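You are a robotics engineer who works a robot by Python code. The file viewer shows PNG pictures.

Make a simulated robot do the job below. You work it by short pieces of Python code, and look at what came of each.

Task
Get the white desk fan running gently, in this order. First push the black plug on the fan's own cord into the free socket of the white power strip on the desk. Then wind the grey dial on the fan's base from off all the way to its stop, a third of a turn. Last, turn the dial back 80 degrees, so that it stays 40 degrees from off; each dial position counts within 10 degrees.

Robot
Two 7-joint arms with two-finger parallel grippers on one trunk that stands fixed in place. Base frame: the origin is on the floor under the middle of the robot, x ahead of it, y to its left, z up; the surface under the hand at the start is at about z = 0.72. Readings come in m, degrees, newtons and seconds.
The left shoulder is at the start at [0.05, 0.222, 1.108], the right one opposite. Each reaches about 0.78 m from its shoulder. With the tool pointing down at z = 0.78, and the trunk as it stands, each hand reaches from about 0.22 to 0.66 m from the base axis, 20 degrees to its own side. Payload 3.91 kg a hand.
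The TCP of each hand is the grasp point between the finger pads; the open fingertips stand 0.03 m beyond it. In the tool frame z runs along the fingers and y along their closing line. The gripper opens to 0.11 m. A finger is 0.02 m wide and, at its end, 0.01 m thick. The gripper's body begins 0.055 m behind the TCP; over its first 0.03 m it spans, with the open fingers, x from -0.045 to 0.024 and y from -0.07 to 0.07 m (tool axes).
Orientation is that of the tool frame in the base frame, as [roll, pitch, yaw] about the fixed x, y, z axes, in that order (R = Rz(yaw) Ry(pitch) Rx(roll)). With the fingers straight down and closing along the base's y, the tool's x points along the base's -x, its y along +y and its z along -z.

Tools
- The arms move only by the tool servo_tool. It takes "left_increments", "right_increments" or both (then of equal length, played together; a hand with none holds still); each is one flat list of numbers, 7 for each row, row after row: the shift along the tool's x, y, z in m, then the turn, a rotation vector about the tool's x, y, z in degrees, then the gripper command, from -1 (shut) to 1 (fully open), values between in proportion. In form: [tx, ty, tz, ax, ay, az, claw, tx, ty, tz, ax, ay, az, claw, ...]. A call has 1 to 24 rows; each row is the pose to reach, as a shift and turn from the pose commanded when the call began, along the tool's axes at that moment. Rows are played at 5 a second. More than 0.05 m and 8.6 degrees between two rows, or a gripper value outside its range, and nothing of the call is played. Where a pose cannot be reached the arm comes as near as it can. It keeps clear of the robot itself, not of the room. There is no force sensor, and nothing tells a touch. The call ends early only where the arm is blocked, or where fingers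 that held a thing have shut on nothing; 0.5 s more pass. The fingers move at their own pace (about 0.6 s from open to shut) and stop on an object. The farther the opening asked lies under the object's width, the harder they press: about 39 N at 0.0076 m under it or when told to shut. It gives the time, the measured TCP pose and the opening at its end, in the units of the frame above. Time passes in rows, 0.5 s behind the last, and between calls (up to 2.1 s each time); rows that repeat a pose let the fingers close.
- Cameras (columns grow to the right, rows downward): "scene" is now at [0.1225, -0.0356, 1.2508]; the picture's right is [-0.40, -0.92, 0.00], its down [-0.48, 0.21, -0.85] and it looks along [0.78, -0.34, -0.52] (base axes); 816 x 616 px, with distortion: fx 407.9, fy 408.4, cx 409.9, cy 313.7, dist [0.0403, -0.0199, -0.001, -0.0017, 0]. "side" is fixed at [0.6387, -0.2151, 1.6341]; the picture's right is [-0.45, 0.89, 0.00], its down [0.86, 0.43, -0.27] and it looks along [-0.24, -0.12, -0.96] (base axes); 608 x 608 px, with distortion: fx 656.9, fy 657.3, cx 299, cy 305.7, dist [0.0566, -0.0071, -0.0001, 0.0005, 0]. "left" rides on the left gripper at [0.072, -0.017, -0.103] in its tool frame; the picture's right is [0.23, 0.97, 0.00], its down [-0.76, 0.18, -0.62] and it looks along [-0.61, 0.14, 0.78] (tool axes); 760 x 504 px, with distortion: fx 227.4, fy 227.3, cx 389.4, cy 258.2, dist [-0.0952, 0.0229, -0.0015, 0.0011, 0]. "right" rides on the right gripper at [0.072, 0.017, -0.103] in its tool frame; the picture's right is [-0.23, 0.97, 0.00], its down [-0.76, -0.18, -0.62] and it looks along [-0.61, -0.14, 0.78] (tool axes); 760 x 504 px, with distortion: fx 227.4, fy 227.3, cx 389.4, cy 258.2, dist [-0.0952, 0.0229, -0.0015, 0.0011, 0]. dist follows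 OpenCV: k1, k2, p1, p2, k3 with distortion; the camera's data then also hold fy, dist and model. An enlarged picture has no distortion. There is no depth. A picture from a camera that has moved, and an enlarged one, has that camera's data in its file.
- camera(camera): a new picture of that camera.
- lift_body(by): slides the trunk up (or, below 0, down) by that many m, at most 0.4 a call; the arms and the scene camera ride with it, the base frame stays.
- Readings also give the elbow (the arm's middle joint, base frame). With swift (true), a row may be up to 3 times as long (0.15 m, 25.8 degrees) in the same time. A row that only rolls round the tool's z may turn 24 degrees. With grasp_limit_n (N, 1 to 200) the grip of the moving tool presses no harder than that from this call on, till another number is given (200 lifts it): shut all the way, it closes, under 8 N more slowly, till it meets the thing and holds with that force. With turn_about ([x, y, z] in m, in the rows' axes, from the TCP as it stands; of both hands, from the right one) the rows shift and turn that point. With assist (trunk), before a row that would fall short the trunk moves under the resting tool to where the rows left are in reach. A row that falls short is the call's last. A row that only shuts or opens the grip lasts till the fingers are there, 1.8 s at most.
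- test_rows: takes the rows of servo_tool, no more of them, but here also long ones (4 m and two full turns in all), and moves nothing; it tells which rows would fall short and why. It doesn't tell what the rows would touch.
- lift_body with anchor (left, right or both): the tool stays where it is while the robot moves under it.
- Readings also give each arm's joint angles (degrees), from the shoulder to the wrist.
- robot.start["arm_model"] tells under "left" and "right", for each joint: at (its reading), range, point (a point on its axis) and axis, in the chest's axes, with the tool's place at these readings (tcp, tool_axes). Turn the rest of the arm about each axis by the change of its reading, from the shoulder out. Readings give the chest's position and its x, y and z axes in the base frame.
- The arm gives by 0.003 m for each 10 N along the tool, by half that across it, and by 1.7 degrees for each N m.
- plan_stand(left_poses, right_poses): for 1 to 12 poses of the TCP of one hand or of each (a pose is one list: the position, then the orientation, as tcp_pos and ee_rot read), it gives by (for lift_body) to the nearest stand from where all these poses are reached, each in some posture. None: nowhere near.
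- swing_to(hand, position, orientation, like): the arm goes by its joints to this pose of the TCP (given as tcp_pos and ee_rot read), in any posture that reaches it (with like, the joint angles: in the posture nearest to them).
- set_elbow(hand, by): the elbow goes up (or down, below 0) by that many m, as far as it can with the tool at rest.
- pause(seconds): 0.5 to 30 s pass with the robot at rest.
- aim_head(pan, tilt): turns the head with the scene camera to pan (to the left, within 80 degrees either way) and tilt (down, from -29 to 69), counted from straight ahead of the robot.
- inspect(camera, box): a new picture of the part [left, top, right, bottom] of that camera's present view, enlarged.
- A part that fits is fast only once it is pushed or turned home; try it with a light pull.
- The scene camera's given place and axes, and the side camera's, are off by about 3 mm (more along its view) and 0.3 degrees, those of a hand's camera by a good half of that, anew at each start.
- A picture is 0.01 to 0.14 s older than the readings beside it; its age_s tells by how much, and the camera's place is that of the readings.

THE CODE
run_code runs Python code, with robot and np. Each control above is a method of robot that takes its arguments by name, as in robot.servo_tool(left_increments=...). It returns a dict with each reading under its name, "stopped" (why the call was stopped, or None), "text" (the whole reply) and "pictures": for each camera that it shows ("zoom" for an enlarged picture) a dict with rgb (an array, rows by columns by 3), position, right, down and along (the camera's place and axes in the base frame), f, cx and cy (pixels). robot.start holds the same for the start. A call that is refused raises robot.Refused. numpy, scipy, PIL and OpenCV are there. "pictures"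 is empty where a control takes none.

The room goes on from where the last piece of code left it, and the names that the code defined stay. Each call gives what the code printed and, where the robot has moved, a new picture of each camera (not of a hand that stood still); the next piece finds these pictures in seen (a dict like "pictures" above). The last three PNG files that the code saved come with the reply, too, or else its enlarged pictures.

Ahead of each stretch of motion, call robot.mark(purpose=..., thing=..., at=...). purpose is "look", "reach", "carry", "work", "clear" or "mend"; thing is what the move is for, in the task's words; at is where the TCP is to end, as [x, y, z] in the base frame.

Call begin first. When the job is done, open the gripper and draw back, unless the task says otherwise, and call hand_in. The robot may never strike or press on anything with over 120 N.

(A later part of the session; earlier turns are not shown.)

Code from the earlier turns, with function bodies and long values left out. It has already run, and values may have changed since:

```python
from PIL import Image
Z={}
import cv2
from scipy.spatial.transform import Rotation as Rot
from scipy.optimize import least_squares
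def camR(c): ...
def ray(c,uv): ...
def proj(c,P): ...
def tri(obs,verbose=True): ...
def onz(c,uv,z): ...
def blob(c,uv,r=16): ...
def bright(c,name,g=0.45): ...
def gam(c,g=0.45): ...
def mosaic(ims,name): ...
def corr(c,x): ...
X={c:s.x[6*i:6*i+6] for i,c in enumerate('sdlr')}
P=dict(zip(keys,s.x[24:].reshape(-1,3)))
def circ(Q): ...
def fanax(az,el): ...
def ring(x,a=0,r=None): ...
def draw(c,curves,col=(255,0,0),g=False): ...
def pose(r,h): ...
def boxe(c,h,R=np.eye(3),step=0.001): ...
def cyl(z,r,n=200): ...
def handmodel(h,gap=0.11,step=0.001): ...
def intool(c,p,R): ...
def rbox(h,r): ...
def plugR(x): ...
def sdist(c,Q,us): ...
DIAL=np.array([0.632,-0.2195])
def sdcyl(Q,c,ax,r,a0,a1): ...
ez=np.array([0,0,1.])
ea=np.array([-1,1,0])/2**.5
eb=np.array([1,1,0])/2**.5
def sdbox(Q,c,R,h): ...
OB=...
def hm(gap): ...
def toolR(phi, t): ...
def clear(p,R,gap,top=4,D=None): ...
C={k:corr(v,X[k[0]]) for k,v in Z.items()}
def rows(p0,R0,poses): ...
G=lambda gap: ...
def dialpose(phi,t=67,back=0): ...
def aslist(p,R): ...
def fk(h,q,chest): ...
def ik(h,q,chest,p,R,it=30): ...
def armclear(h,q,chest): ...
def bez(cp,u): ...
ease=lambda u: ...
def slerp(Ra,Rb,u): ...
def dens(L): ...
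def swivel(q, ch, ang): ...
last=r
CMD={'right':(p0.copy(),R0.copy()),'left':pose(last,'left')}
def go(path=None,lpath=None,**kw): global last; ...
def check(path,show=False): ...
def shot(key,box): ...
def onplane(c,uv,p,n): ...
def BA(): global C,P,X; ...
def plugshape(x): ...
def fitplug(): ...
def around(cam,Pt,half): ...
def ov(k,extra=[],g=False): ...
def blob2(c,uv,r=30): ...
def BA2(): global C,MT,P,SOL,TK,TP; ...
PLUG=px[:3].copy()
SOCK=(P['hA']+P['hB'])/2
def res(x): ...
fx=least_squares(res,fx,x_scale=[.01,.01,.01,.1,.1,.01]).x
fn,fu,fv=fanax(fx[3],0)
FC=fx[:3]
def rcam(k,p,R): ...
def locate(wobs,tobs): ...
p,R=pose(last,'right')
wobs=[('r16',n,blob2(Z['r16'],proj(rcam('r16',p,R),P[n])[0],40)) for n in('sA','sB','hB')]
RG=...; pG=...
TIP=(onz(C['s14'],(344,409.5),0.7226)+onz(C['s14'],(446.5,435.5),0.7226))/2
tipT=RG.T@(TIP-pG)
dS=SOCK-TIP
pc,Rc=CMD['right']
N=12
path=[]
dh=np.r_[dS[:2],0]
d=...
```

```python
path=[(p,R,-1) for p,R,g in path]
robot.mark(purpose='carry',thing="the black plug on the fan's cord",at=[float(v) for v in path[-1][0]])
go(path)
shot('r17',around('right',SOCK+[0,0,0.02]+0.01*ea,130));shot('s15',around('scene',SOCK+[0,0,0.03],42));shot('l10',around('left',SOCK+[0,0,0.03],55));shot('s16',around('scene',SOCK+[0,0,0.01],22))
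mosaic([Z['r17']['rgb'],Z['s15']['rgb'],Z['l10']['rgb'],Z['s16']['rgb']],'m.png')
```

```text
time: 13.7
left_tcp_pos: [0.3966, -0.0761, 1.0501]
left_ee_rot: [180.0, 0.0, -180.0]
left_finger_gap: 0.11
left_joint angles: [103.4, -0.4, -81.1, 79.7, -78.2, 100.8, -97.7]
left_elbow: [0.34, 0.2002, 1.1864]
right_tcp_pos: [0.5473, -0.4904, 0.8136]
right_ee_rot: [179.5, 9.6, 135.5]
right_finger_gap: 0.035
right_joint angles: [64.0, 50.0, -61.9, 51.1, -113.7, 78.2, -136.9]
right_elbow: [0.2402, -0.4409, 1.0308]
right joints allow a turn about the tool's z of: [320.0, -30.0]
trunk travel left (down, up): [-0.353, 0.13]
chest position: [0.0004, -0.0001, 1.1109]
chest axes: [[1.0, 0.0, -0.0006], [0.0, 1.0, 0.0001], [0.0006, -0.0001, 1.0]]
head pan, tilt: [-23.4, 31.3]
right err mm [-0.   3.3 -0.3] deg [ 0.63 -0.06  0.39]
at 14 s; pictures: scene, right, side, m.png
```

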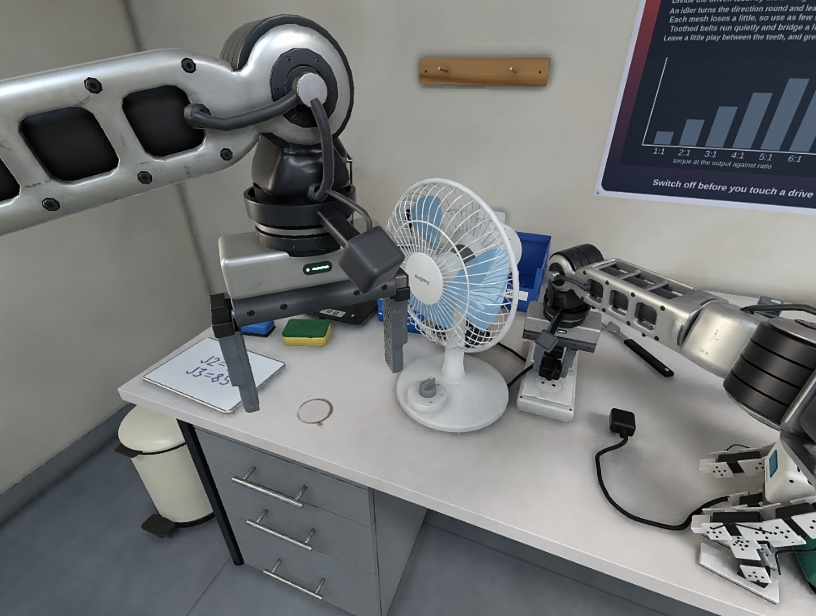

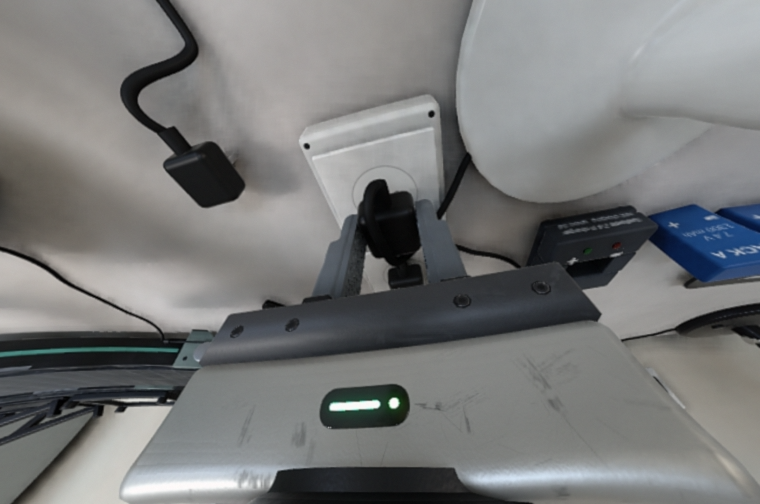

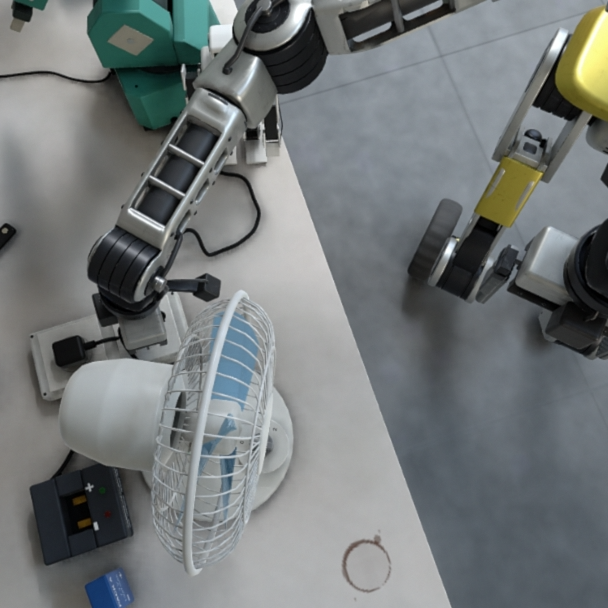

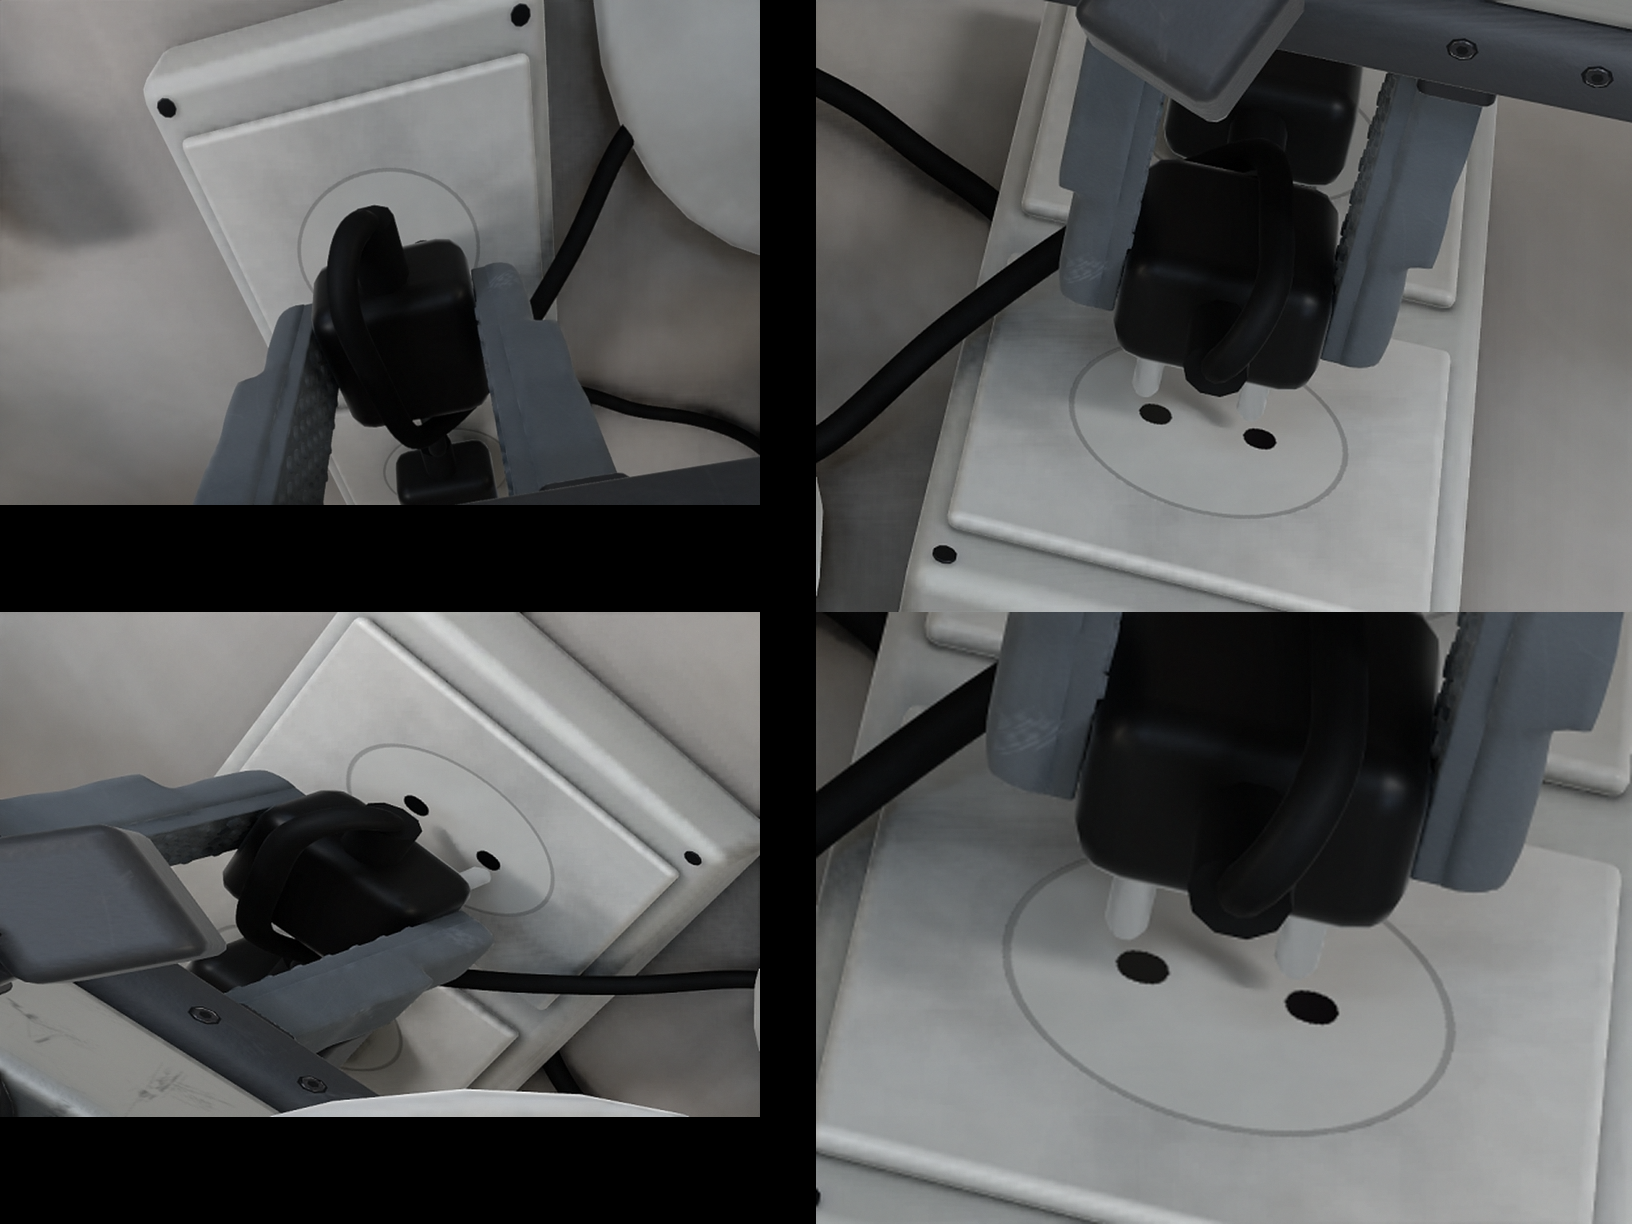

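```python
shot('s17',[340,165,620,445]);shot('d11',[40,280,340,580]);shot('l11',[60,150,360,380]);shot('s18',[392,366,462,418])
mosaic([Z['s17']['rgb'],Z['d11']['rgb'],Z['l11']['rgb'],Z['s18']['rgb']],'m.png')
shot('s19',[385,345,535,445]);Image.fromarray(Z['s19']['rgb']).save('a.png')
shot('r18',around('right',SOCK+[0,0,0.04],90));Image.fromarray(gam(Z['r18'])).save('b.png')
```

```text
at 14 s; pictures: m.png, a.png, b.png
```

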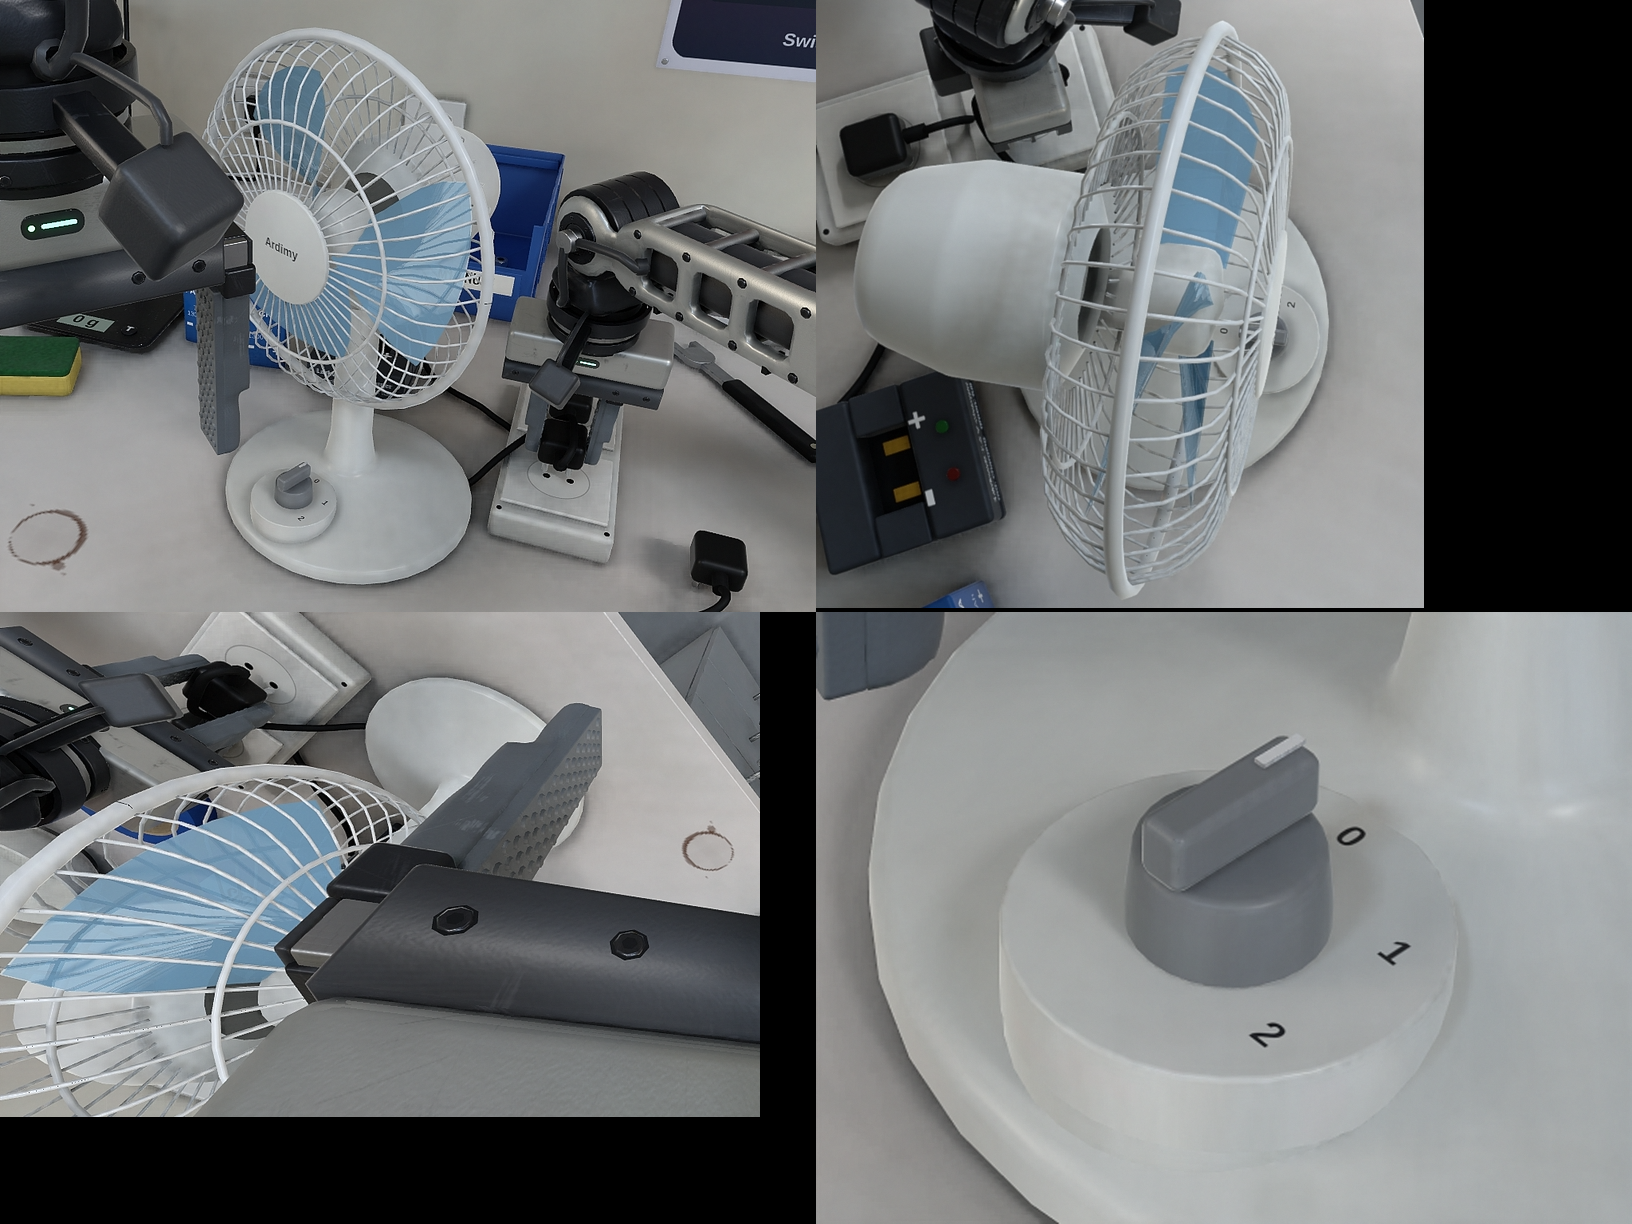

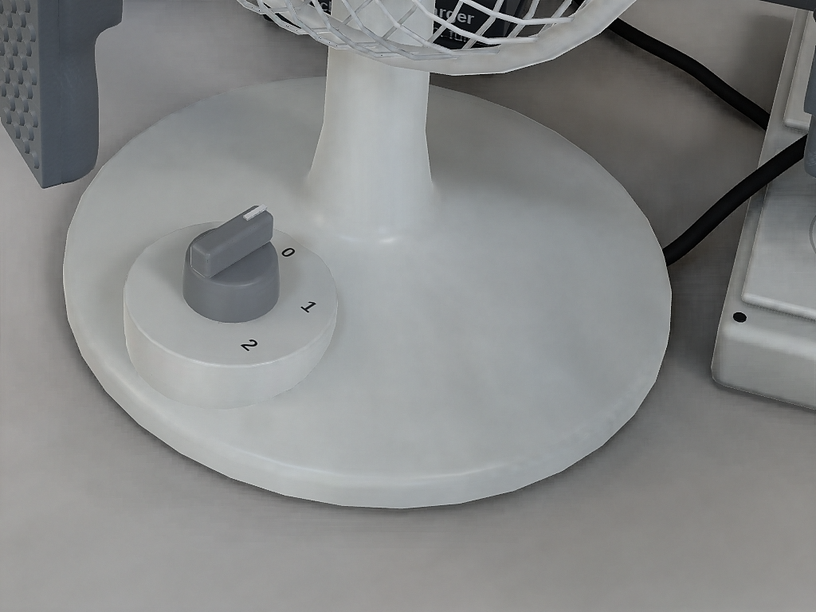

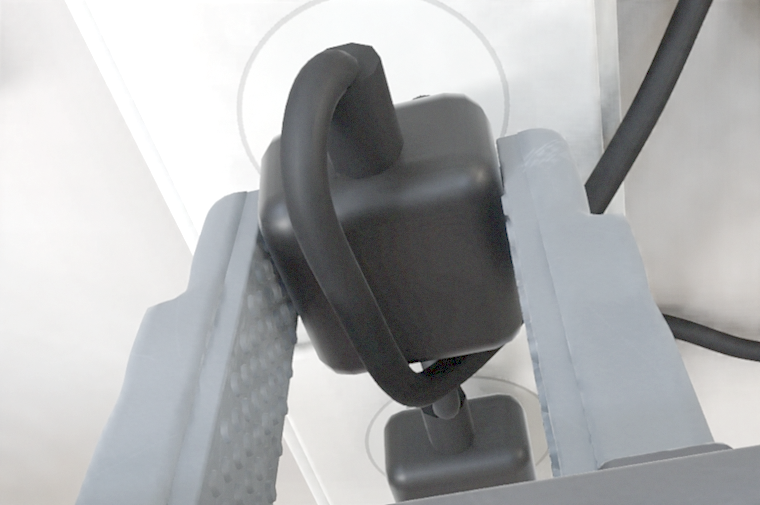

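```python
fx0=fx.copy();P0f={n:P[n].copy() for n in('n0','n1','n2','pi','po')}
rim2={'s17':[(207,135),(228,85),(265,48),(315,33),(365,48),(410,83),(447,132),(474,195),(487,260),(484,320),(466,368),(435,396),(390,406)],
'd11':[(403,27),(378,80),(352,170),(330,280),(314,390),(303,490),(301,560),(312,592)],
'l11':[(10,268),(70,222),(150,185),(230,163),(300,158),(365,172),(400,195)]}
def fitrim(rim,x0):
    def res(x):
        Q=ring(np.r_[x,fx0[5]]);r=[]
        for k,us in rim.items():
            p=proj(C[k],Q)
            for u in us: r.append(np.linalg.norm(p-u,axis=1).min())
        return r
    s=least_squares(res,x0,x_scale=[.01,.01,.01,.1,.1]);print(s.x,np.degrees(s.x[3:]),np.round(s.fun,1));return np.r_[s.x,fx0[5]]
fx=fitrim(rim2,[0.62,-0.31,0.985,np.radians(112),0])
print('digits');n0=tri([(C['s18'],(535,224)),(C['d11'],(408,330))]);n2=tri([(C['s18'],(451,422)),(C['d11'],(475.5,304))])
zt=0.7566
N_=[onz(C['s18'],u,zt) for u in((535,224),(579,340),(451,422))];print(N_)
def rigid2(A,B):
    A=np.array(A)[:,:2];B=np.array(B)[:,:2];a=A-A.mean(0);b=B-B.mean(0);t=np.arctan2((a[:,0]*b[:,1]-a[:,1]*b[:,0]).sum(),(a*b).sum());Rr=np.array([[np.cos(t),-np.sin(t)],[np.sin(t),np.cos(t)]]);return np.degrees(t),Rr,B.mean(0)-Rr@A.mean(0)
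B0,rb=circ([onz(C['s2'],u,0.722) for u in [(100,352),(150,412),(230,465),(400,496),(560,470),(660,403),(720,320)]]);print('base0',B0,rb)
B1,rb=circ([onz(C['s19'],u,0.722) for u in [(82,355),(135,425),(210,470),(285,496),(400,508),(510,489),(595,445),(650,377)]]);print('base1',B1,rb,B1-B0,np.linalg.norm(B1-B0))
t,Rr,tt=rigid2([P0f[n] for n in('n0','n1','n2')],N_);print(t,Rr@B0+tt)
p,R=pose(last,'right');wobs=[('r17',n,blob2(Z['r17'],proj(rcam('r17',p,R),P[n])[0],25)) for n in('sA','sB')]
for k in('s15','s16','l10'):
    for n in('hA','hB'): print(k,n,blob2(C[k],proj(C[k],P[n])[0],40)-proj(C[k],P[n])[0])
pH,RH=locate(wobs,[('s15','k0',(781,76.5)),('s15','k1',(646,48.5)),('l10','k2',(204.5,402.5)),('l10','k3',(312,472))])
tip=pH+RH@tipT;print('tip by hand',1000*(tip-SOCK)@np.c_[ea,eb,ez])
for uv,n in(((310,308),'hA'),((481,348),'hB')): print(1000*(onz(C['s16'],uv,tip[2])-P[n])@np.c_[ea,eb,ez])
print(1000*(tri([(C['s16'],(310,308)),(C['l10'],(481,264))])-P['hA'])@np.c_[ea,eb,ez])
C['r17']=rcam('r17',pH,RH);C['r18']=rcam('r18',pH,RH)
L={'l10':[(755,368),(700,369),(640,373),(560,372),(470,367),(420,364)],'r17':[(628,132),(610,165),(590,215),(565,265),(538,310),(500,370)]}
for u in[(0,445),(50,405),(120,335),(190,282),(245,243)]:
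    Q=np.array([onz(C['s15'],u,z) for z in np.arange(0.72,0.83,0.0005)]);e=0
    for k in L: e=e+(np.linalg.norm(proj(C[k],Q)[:,None]-dens(L[k])[None],axis=2).min(1))**2
    q=Q[e.argmin()];print(np.round(1000*(q-SOCK)@np.c_[ea,eb,ez],1),e.min()**.5)
shot('d12',[95,310,165,380]);shot('l12',around('left',SOCK+[0,0,0.035],35))
mosaic([gam(Z['d12']),gam(Z['s15']),gam(Z['l12']),gam(Z['r15'])],'m.png')
```

```text
[ 0.6214 -0.3071  0.9844  1.8964 -0.0071] [108.6548  -0.404 ] [6.3 2.3 0.4 2.1 0.2 2.2 3.5 4.7 3.  0.3 4.5 4.6 2.4 0.5 1.  0.6 0.4 0.3
 1.1 2.8 6.1 6.8 3.1 2.5 2.2 1.1 2.5 1.6]
digits
[ 0.6225 -0.3062  0.7567] res mm [np.float64(0.02), np.float64(0.02)]
[ 0.5882 -0.2751  0.7568] res mm [np.float64(0.02), np.float64(0.02)]
[array([ 0.6226, -0.3062,  0.7566]), array([ 0.5966, -0.3005,  0.7566]), array([ 0.5884, -0.2751,  0.7566])]
base0 [ 0.6506 -0.2806] 0.10405082060051953
base1 [ 0.6338 -0.3411] 0.10352709821611014 [-0.0168 -0.0605] 0.06284080912030396
2.8214189329360693 [ 0.634  -0.3411]
s15 hA [0.043  0.6746]
s15 hB [0.0751 0.7979]
s16 hA [0.2193 0.8352]
s16 hB [0.284  0.9525]
l10 hA [-0.3358  0.0227]
l10 hB [-0.2934 -0.0248]
vs reading [ 0.6953  0.4547 -1.4668] [-0.0671  0.1238 -0.0554] vs cmd [ 0.6629  3.7921 -1.7598] [0.5649 0.062  0.3291] res [-0.2  0.1  0.  -0.1  0.   0.1 -0.2  0.2 -0.4 -0.   0.1 -0.2  0.3  0.2
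 -0.7 -0.3  0.6 -0.3]
tip by hand [1.8539 2.6522 8.3259]
[2.8655 2.8603 8.3264]
[2.805  2.7854 8.3254]
[ 0.56   -0.488   0.7573] res mm [np.float64(0.08), np.float64(0.08)]
[-0.7922  2.7639  5.5397]
[  3.6  69.7 -24.7] 0.7843055438124751
[ -3.6  62.1 -17.7] 2.4941790614902284
[-8.  51.6 -0.2] 1.0178298628421414
[-15.9  40.9  10.3] 1.6221696313299288
[-20.   32.4  19.3] 2.040666562265087
at 14 s; pictures: m.png
```

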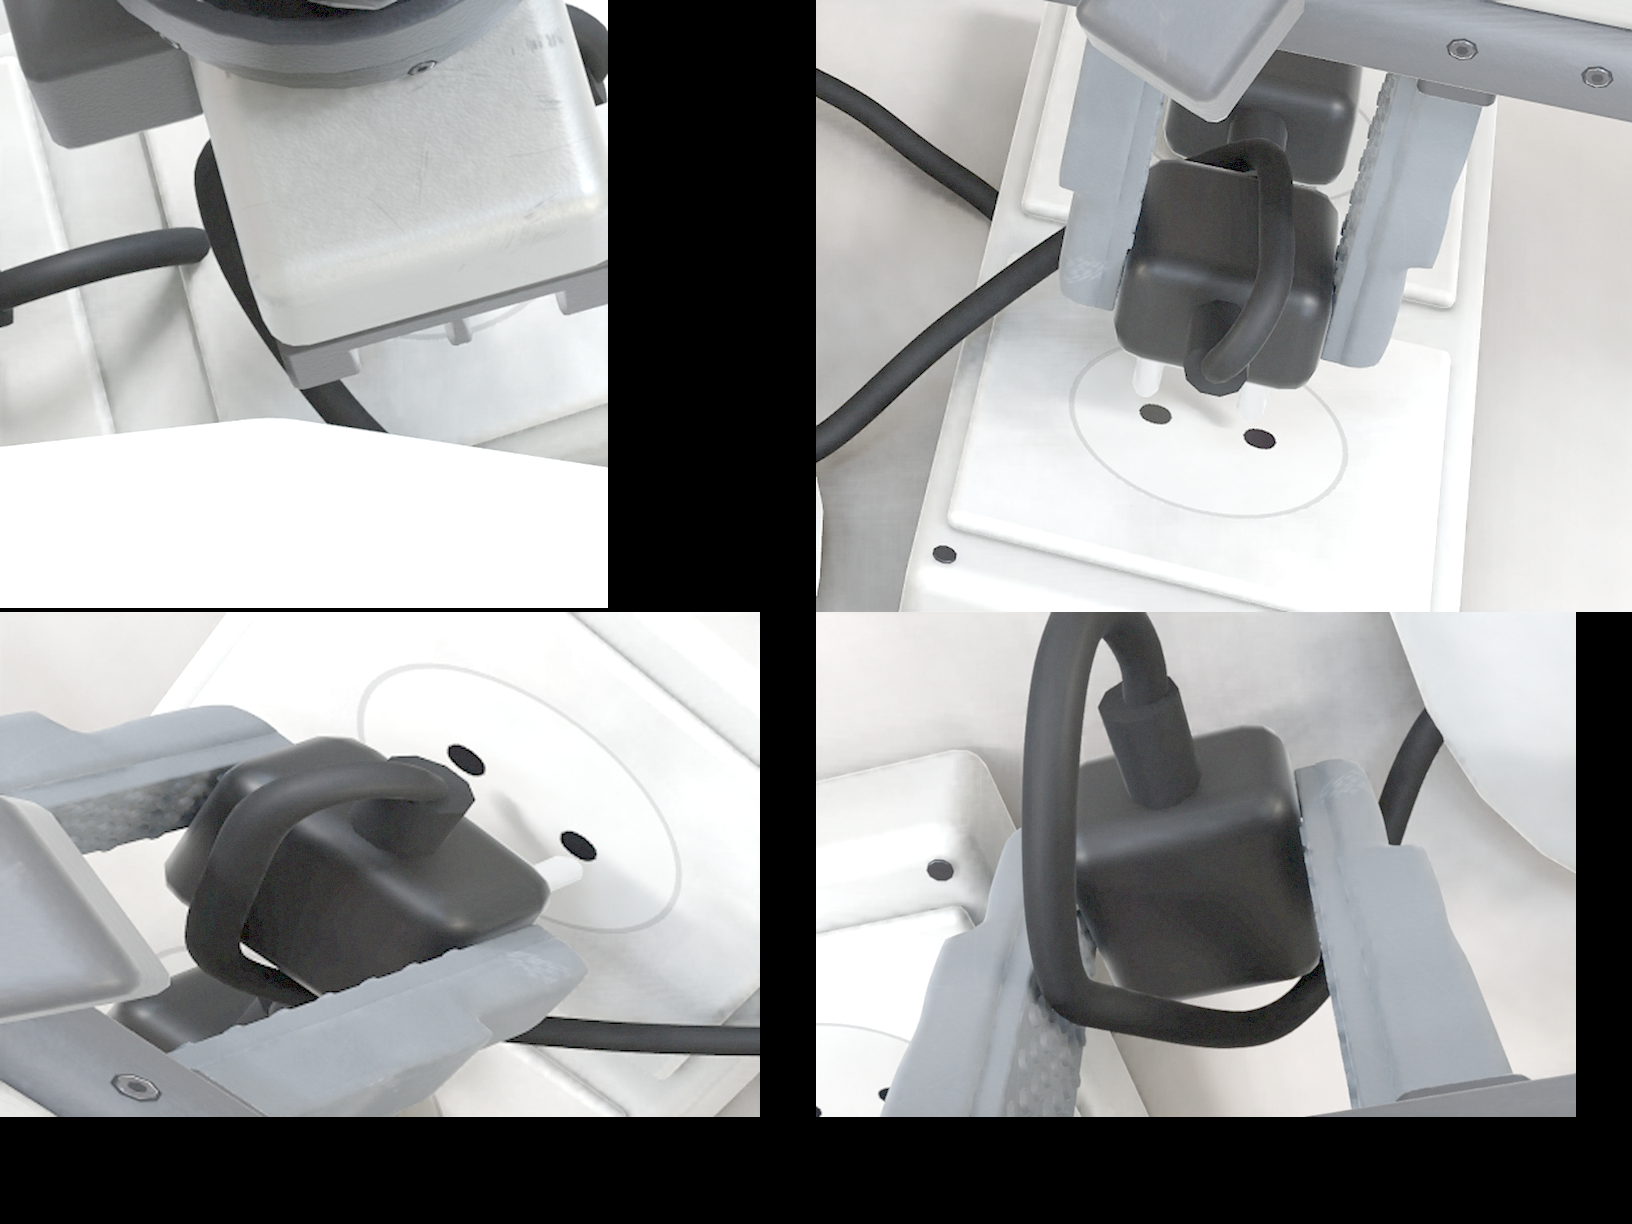

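```python
def setfan(B,az):
    global FC,fn,fu,fv,FB,DIAL,FAZ
    FAZ=az;FB=np.array(B[:2]);fn,fu,fv=fanax(np.radians(az),0)
    FC=np.r_[FB+0.036*fn[:2],0.9846];DIAL=FB+0.0635*fn[:2]
OB['neck']=lambda Q:np.minimum(sdcyl(Q,np.r_[FB-0.014*fn[:2],0],ez,0.024,0.72,0.82),sdcyl(Q,np.r_[FB-0.025*fn[:2],0],ez,0.028,0.80,0.93))
OB['base']=lambda Q:sdcyl(Q,np.r_[FB,0],ez,0.104,0.70,0.740)
OB['boss']=lambda Q:sdcyl(Q,np.r_[DIAL,0],ez,0.035,0.70,0.7566)
setfan(B1,107.7);print(FC,DIAL,circ(N_))
for dz in(0,-0.012,-0.025): print(clear(pH+[0,0,dz],RH,0.035,4))
def warp(a,b):
    s=b['f']/a['f'];M=np.array([[s,0,b['cx']-s*a['cx']],[0,s,b['cy']-s*a['cy']]]);return cv2.warpAffine(gam(a),M,b['rgb'].shape[1::-1])
A=warp(Z['r15'],Z['r18']);Bm=gam(Z['r18'])
im=np.dstack([A[...,1],Bm[...,1],Bm[...,1]])
mosaic([A,Bm,im],'m.png')
```

```text
[ 0.6229 -0.3068  0.9846] [ 0.6145 -0.2806] (array([ 0.6145, -0.2808]), np.float64(0.02671292048176022))
[(22.6, 'cam-cage'), (29.4, 'wrist-cage'), (33.1, 'fing-strip'), (34.9, 'wrist-motor')]
[(21.1, 'fing-strip'), (26.8, 'cam-cage'), (29.4, 'wrist-cage'), (33.9, 'wrist-motor')]
[(8.1, 'fing-strip'), (29.4, 'wrist-cage'), (32.3, 'cam-cage'), (33.7, 'wrist-motor')]
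at 14 s; pictures: m.png
```

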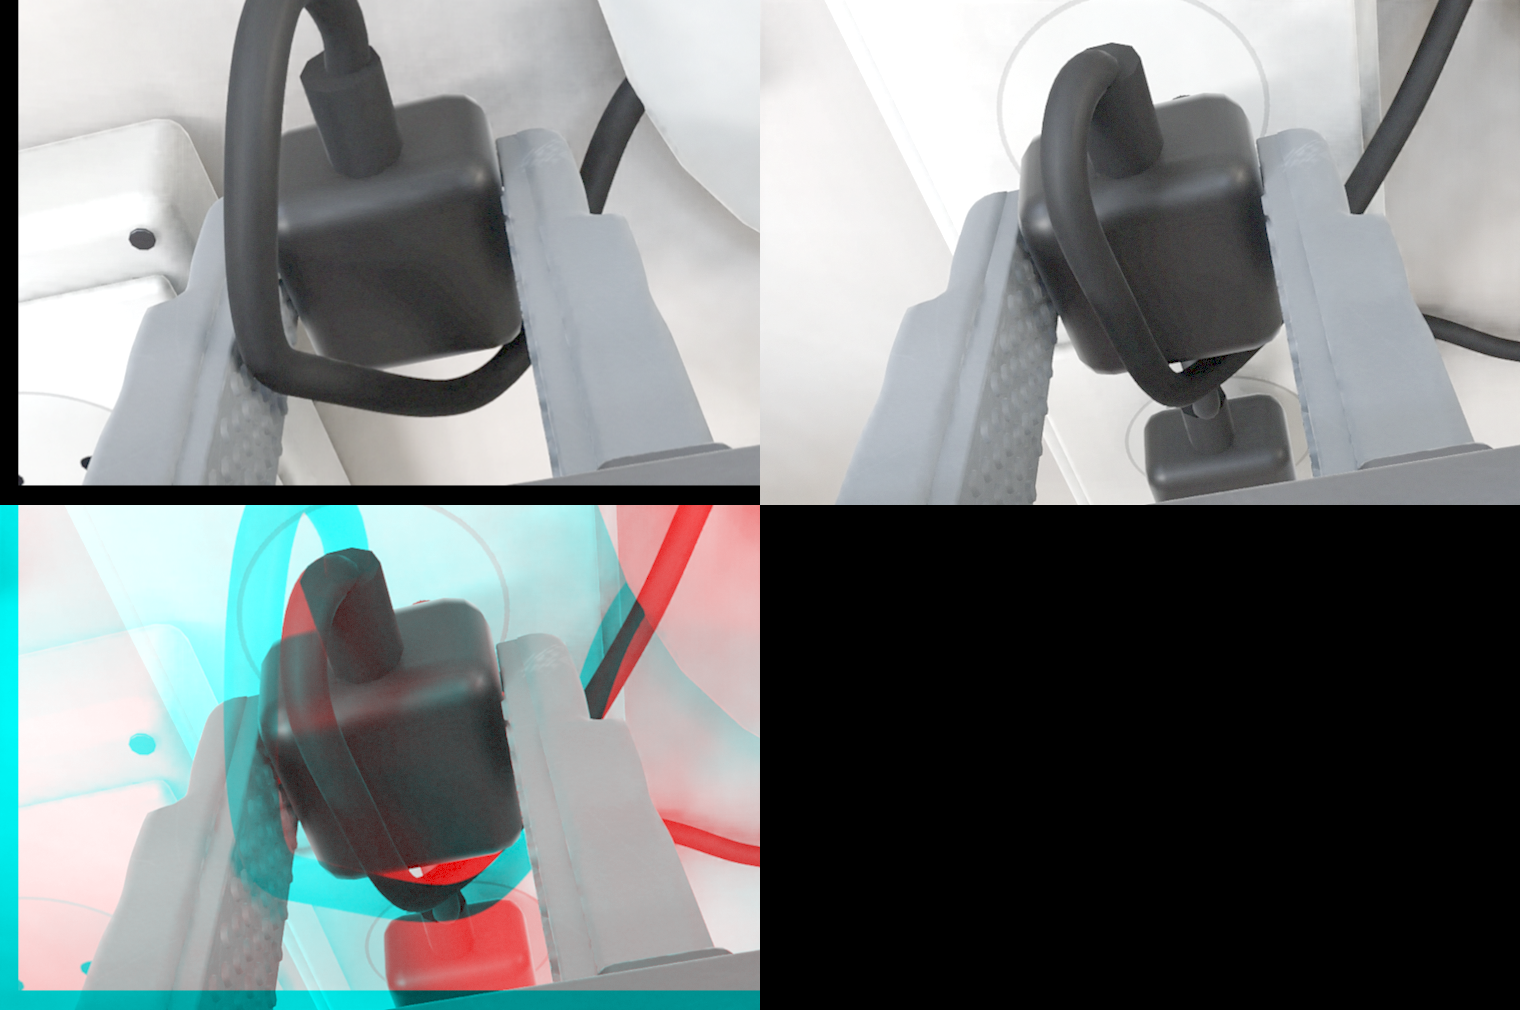

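```python
tipT=tipT+np.array([0.0008,0,0])
pc,Rc=CMD['right'];t0=pc+Rc@tipT;path=[]
for i in range(1,4):
    u=ease(i/3);R=toolR(135.2,10+1.3*u);path.append((t0+u*(-0.0008*ea-0.0055*ez)-R@tipT,R,-1))
robot.mark(purpose='carry',thing="the black plug on the fan's cord",at=[float(v) for v in path[-1][0]])
go(path)
def tmatch(k0,uv0,k1,guess,r=16,s=30):
    a=Z[k0]['rgb'].astype(np.float32).mean(2);b=Z[k1]['rgb'].astype(np.float32).mean(2)
    t=cv2.getRectSubPix(a,(2*r+1,2*r+1),tuple(map(float,uv0)));w=cv2.getRectSubPix(b,(2*(r+s)+1,2*(r+s)+1),tuple(map(float,guess)))
    m=cv2.matchTemplate(w,t,cv2.TM_CCOEFF_NORMED);y,x=np.unravel_index(m.argmax(),m.shape)
    return np.array(guess)+[x-s,y-s],m.max()
cnt=[100]
def hover():
    cnt[0]+=1;j=str(cnt[0]);p,R=pose(last,'right')
    shot('r'+j,[270,70,490,260]);shot('s'+j,around('scene',p+[0,0,-0.03],42));shot('l'+j,around('left',p+[0,0,-0.03],55));shot('sz'+j,around('scene',SOCK+[0,0,0.01],22))
    wobs=[('r'+j,n,blob2(Z['r'+j],proj(rcam('r'+j,p,R),P[n])[0],30)) for n in('sA','sB')];tobs=[]
    for k,n,uv in[('s15','k0',(781,76.5)),('s15','k1',(646,48.5)),('l10','k2',(204.5,402.5)),('l10','k3',(312,472))]:
        k1=k[0]+j;u,sc=tmatch(k,uv,k1,proj(C[k1],p+R@TK[n])[0])
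        if sc>0.7:tobs.append((k1,n,u))
    print(len(tobs),'strip check',blob2(C['s'+j],proj(C['s'+j],P['sA'])[0],40)-proj(C['s'+j],P['sA'])[0])
    p,R=locate(wobs,tobs);C['r'+j]=rcam('r'+j,p,R);print('tip by hand',1000*(p+R@tipT-SOCK)@np.c_[ea,eb,ez])
    mosaic([gam(Z['r'+j]),Z['s'+j]['rgb'],Z['l'+j]['rgb'],Z['sz'+j]['rgb']],'m.png');return p,R,j
pH,RH,j=hover()
```

```text
time: 14.5
left_tcp_pos: [0.3963, -0.0761, 1.0501]
left_ee_rot: [180.0, 0.0, -180.0]
left_finger_gap: 0.11
left_joint angles: [103.4, -0.4, -81.1, 79.7, -78.2, 100.8, -97.7]
left_elbow: [0.34, 0.2002, 1.1864]
right_tcp_pos: [0.5455, -0.4913, 0.8092]
right_ee_rot: [-179.9, 10.9, 135.6]
right_finger_gap: 0.035
right_joint angles: [63.2, 50.6, -62.4, 52.7, -114.8, 76.9, -135.6]
right_elbow: [0.2367, -0.4402, 1.03]
right joints allow a turn about the tool's z of: [320.0, -30.0]
trunk travel left (down, up): [-0.353, 0.13]
chest position: [0.0002, 0.0, 1.1109]
chest axes: [[1.0, 0.0, -0.0004], [0.0, 1.0, 0.0], [0.0004, 0.0, 1.0]]
head pan, tilt: [-23.4, 31.3]
right err mm [-1.6  2.2  0.9] deg [0.21 0.35 0.38]
4 strip check [-0.2649 -0.3385]
vs reading [ 2.1123 -0.1242 -1.1163] [-0.0396 -0.0093 -0.0469] vs cmd [ 0.5533  2.0456 -0.2032] [0.1715 0.3444 0.3337] res [-0.   0.  -0.   0.   0.2 -0.5 -0.2  0.4 -0.   0.4 -0.1 -0.4  1.1 -0.1
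 -0.6 -0.2 -0.  -0.2]
tip by hand [0.6119 0.9057 4.2471]
at 15 s; pictures: scene, right, side, m.png
```

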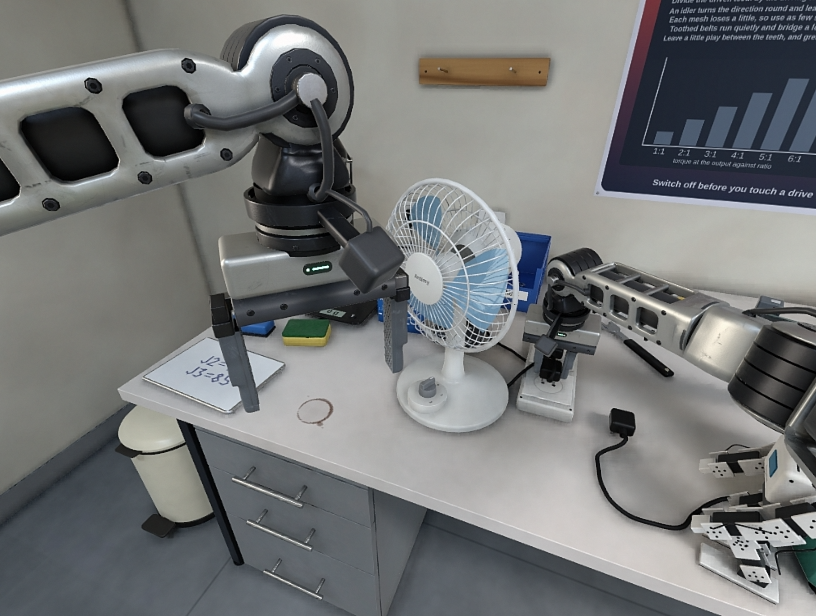

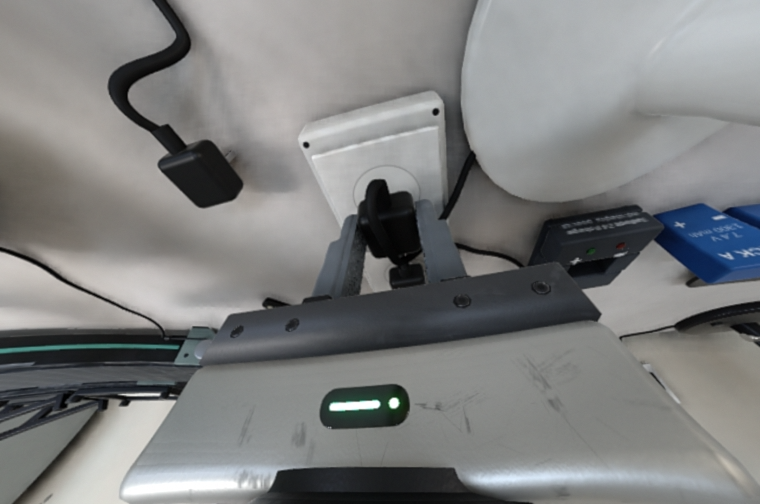

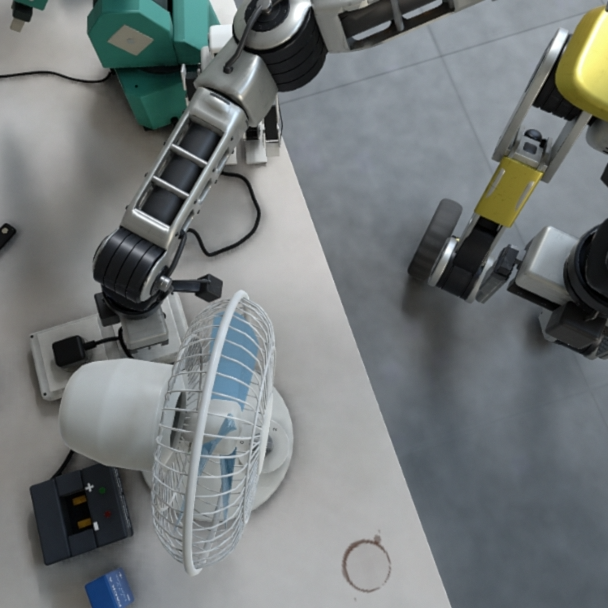

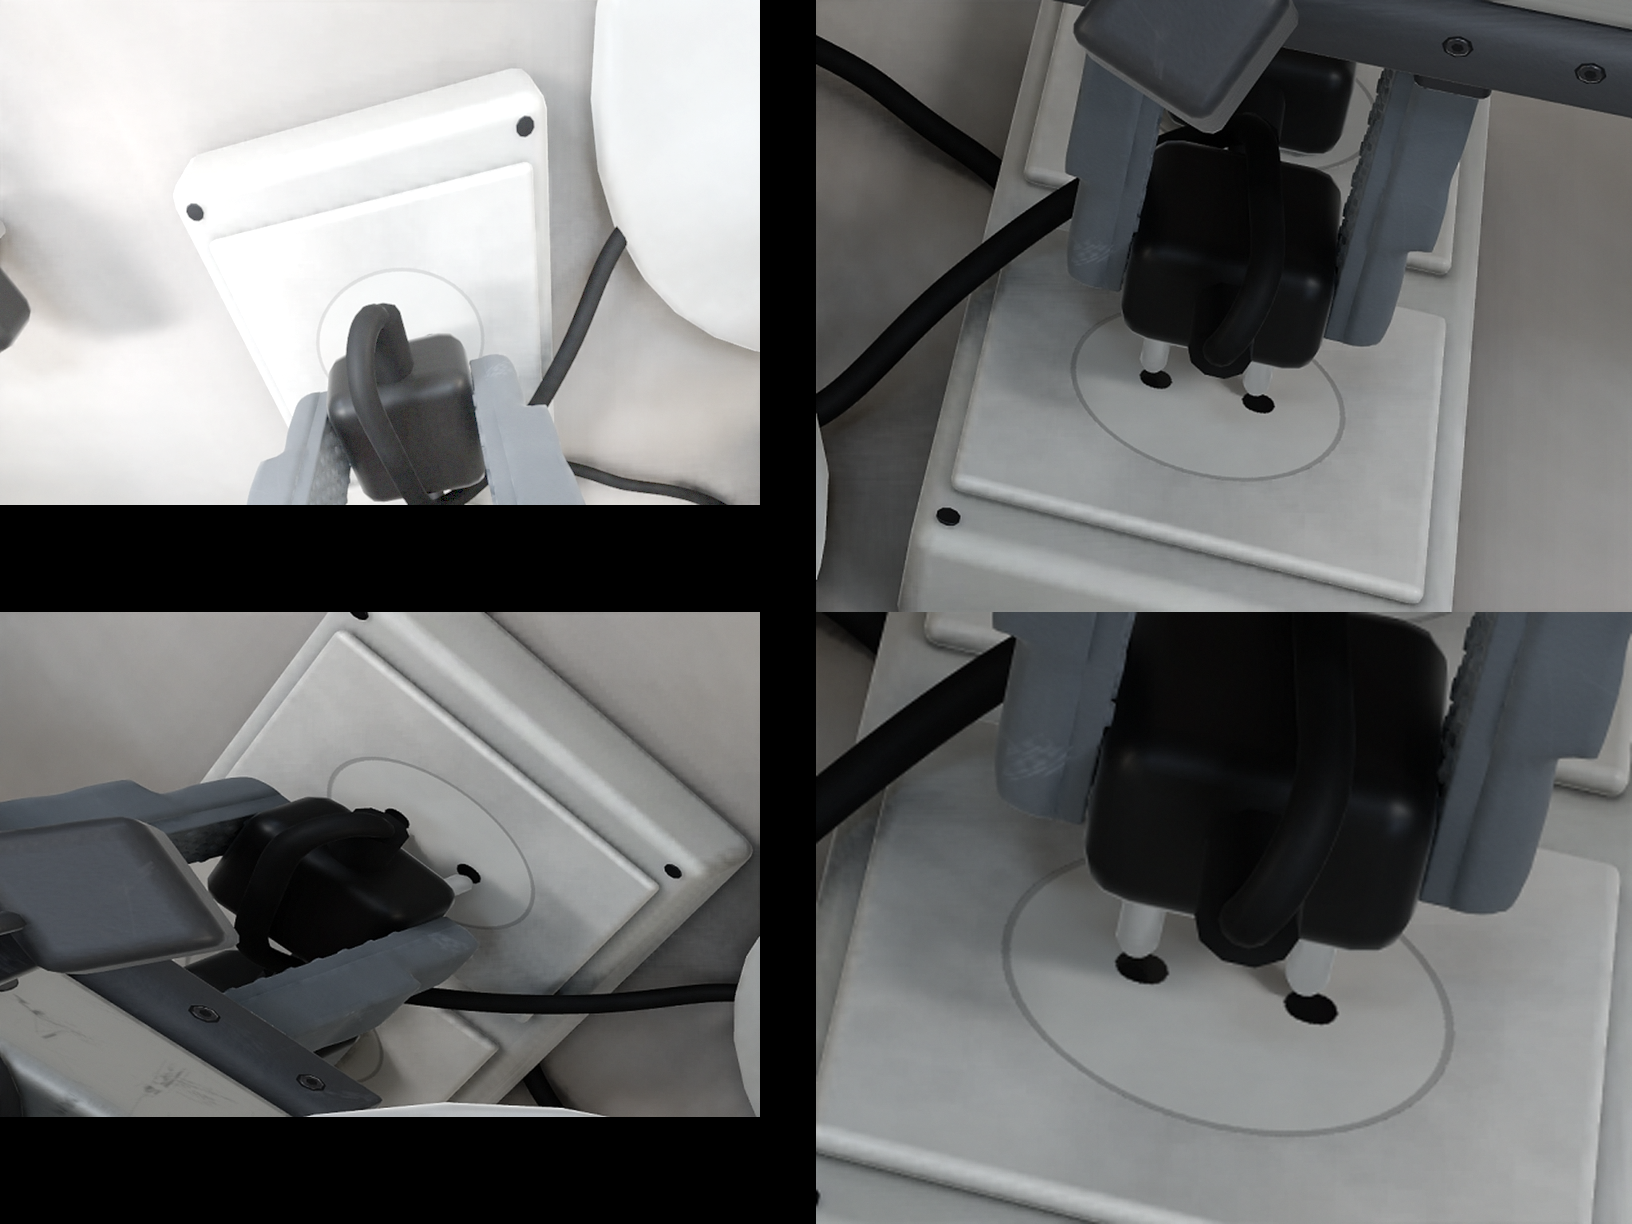

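```python
tip=pH+RH@tipT
for uv,n in(((322,326),'hA'),((492,364),'hB')): print(1000*(onz(C['sz'+j],uv,tip[2])-P[n])@np.c_[ea,eb,ez])
pc,Rc=CMD['right'];pI=pc-0.0006*eb-0.0002*ea;zH=pH[2]
robot.mark(purpose='work',thing="push the black plug into the free socket",at=[float(v) for v in pI-[0,0,0.0205]])
r=go([(pI-[0,0,d],Rc,-1) for d in(0.001,0.003,0.0055,0.008,0.010)])
if r['right_tcp_pos'][2]-CMD['right'][0][2]<0.0035 and not r['stopped']:
    r=go([(pI-[0,0,d],Rc,-1) for d in(0.013,0.017,0.021,0.024,0.026)])
pH,RH,j=hover();print('gone down',zH-pH[2])
```

```text
[0.2462 1.0876 4.2476]
[-0.1519  1.0662  4.2465]
time: 15.7
left_tcp_pos: [0.3957, -0.0756, 1.0504]
left_ee_rot: [180.0, 0.1, -180.0]
left_finger_gap: 0.11
left_joint angles: [103.4, -0.4, -81.1, 79.7, -78.2, 100.8, -97.7]
left_elbow: [0.34, 0.2002, 1.1864]
right_tcp_pos: [0.5458, -0.4916, 0.8004]
right_ee_rot: [-179.9, 10.9, 135.1]
right_finger_gap: 0.035
right_joint angles: [62.6, 50.2, -62.4, 51.8, -114.8, 76.1, -135.5]
right_elbow: [0.2328, -0.4359, 1.0255]
right joints allow a turn about the tool's z of: [320.0, -30.0]
trunk travel left (down, up): [-0.353, 0.13]
chest position: [-0.0005, 0.0005, 1.1109]
chest axes: [[1.0, 0.0, 0.0005], [0.0, 1.0, -0.0006], [-0.0005, 0.0006, 1.0]]
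head pan, tilt: [-23.4, 31.3]
right err mm [-1.   2.4  2.1] deg [ 0.21  0.35 -0.12]
time: 16.9
left_tcp_pos: [0.395, -0.075, 1.0516]
left_ee_rot: [-179.9, 0.2, -180.0]
left_finger_gap: 0.11
left_joint angles: [103.4, -0.4, -81.1, 79.7, -78.2, 100.8, -97.7]
left_elbow: [0.34, 0.2002, 1.1864]
right_tcp_pos: [0.5456, -0.4909, 0.7933]
right_ee_rot: [-180.0, 11.0, 134.9]
right_finger_gap: 0.035
right_joint angles: [61.9, 49.3, -62.6, 50.1, -114.8, 74.7, -135.8]
right_elbow: [0.2373, -0.4353, 1.024]
right joints allow a turn about the tool's z of: [320.0, -30.0]
trunk travel left (down, up): [-0.353, 0.13]
chest position: [-0.0025, 0.0014, 1.1097]
chest axes: [[1.0, 0.0, 0.0021], [0.0, 1.0, -0.0019], [-0.0021, 0.0019, 1.0]]
head pan, tilt: [-23.4, 31.3]
right err mm [-1.2  3.1 11. ] deg [ 0.21  0.21 -0.3 ]
4 strip check [0.1959 0.0423]
vs reading [ 0.2443 -0.4905 -0.4337] [ 0.0929 -0.213   0.1418] vs cmd [-0.9319  2.645  10.5794] [ 0.3051 -0.0002 -0.1576] res [-0.5  0.1  0.6 -0.3  2.7  0.8  2.1  0.6  0.6  1.8  1.7  1.9  0.1 -0.2
 -0.2  0.5 -1.1  0.7]
tip by hand [  1.7511  -0.0573 -10.9576]
gone down 0.015217404608221963
at 17 s; pictures: scene, right, side, m.png
```

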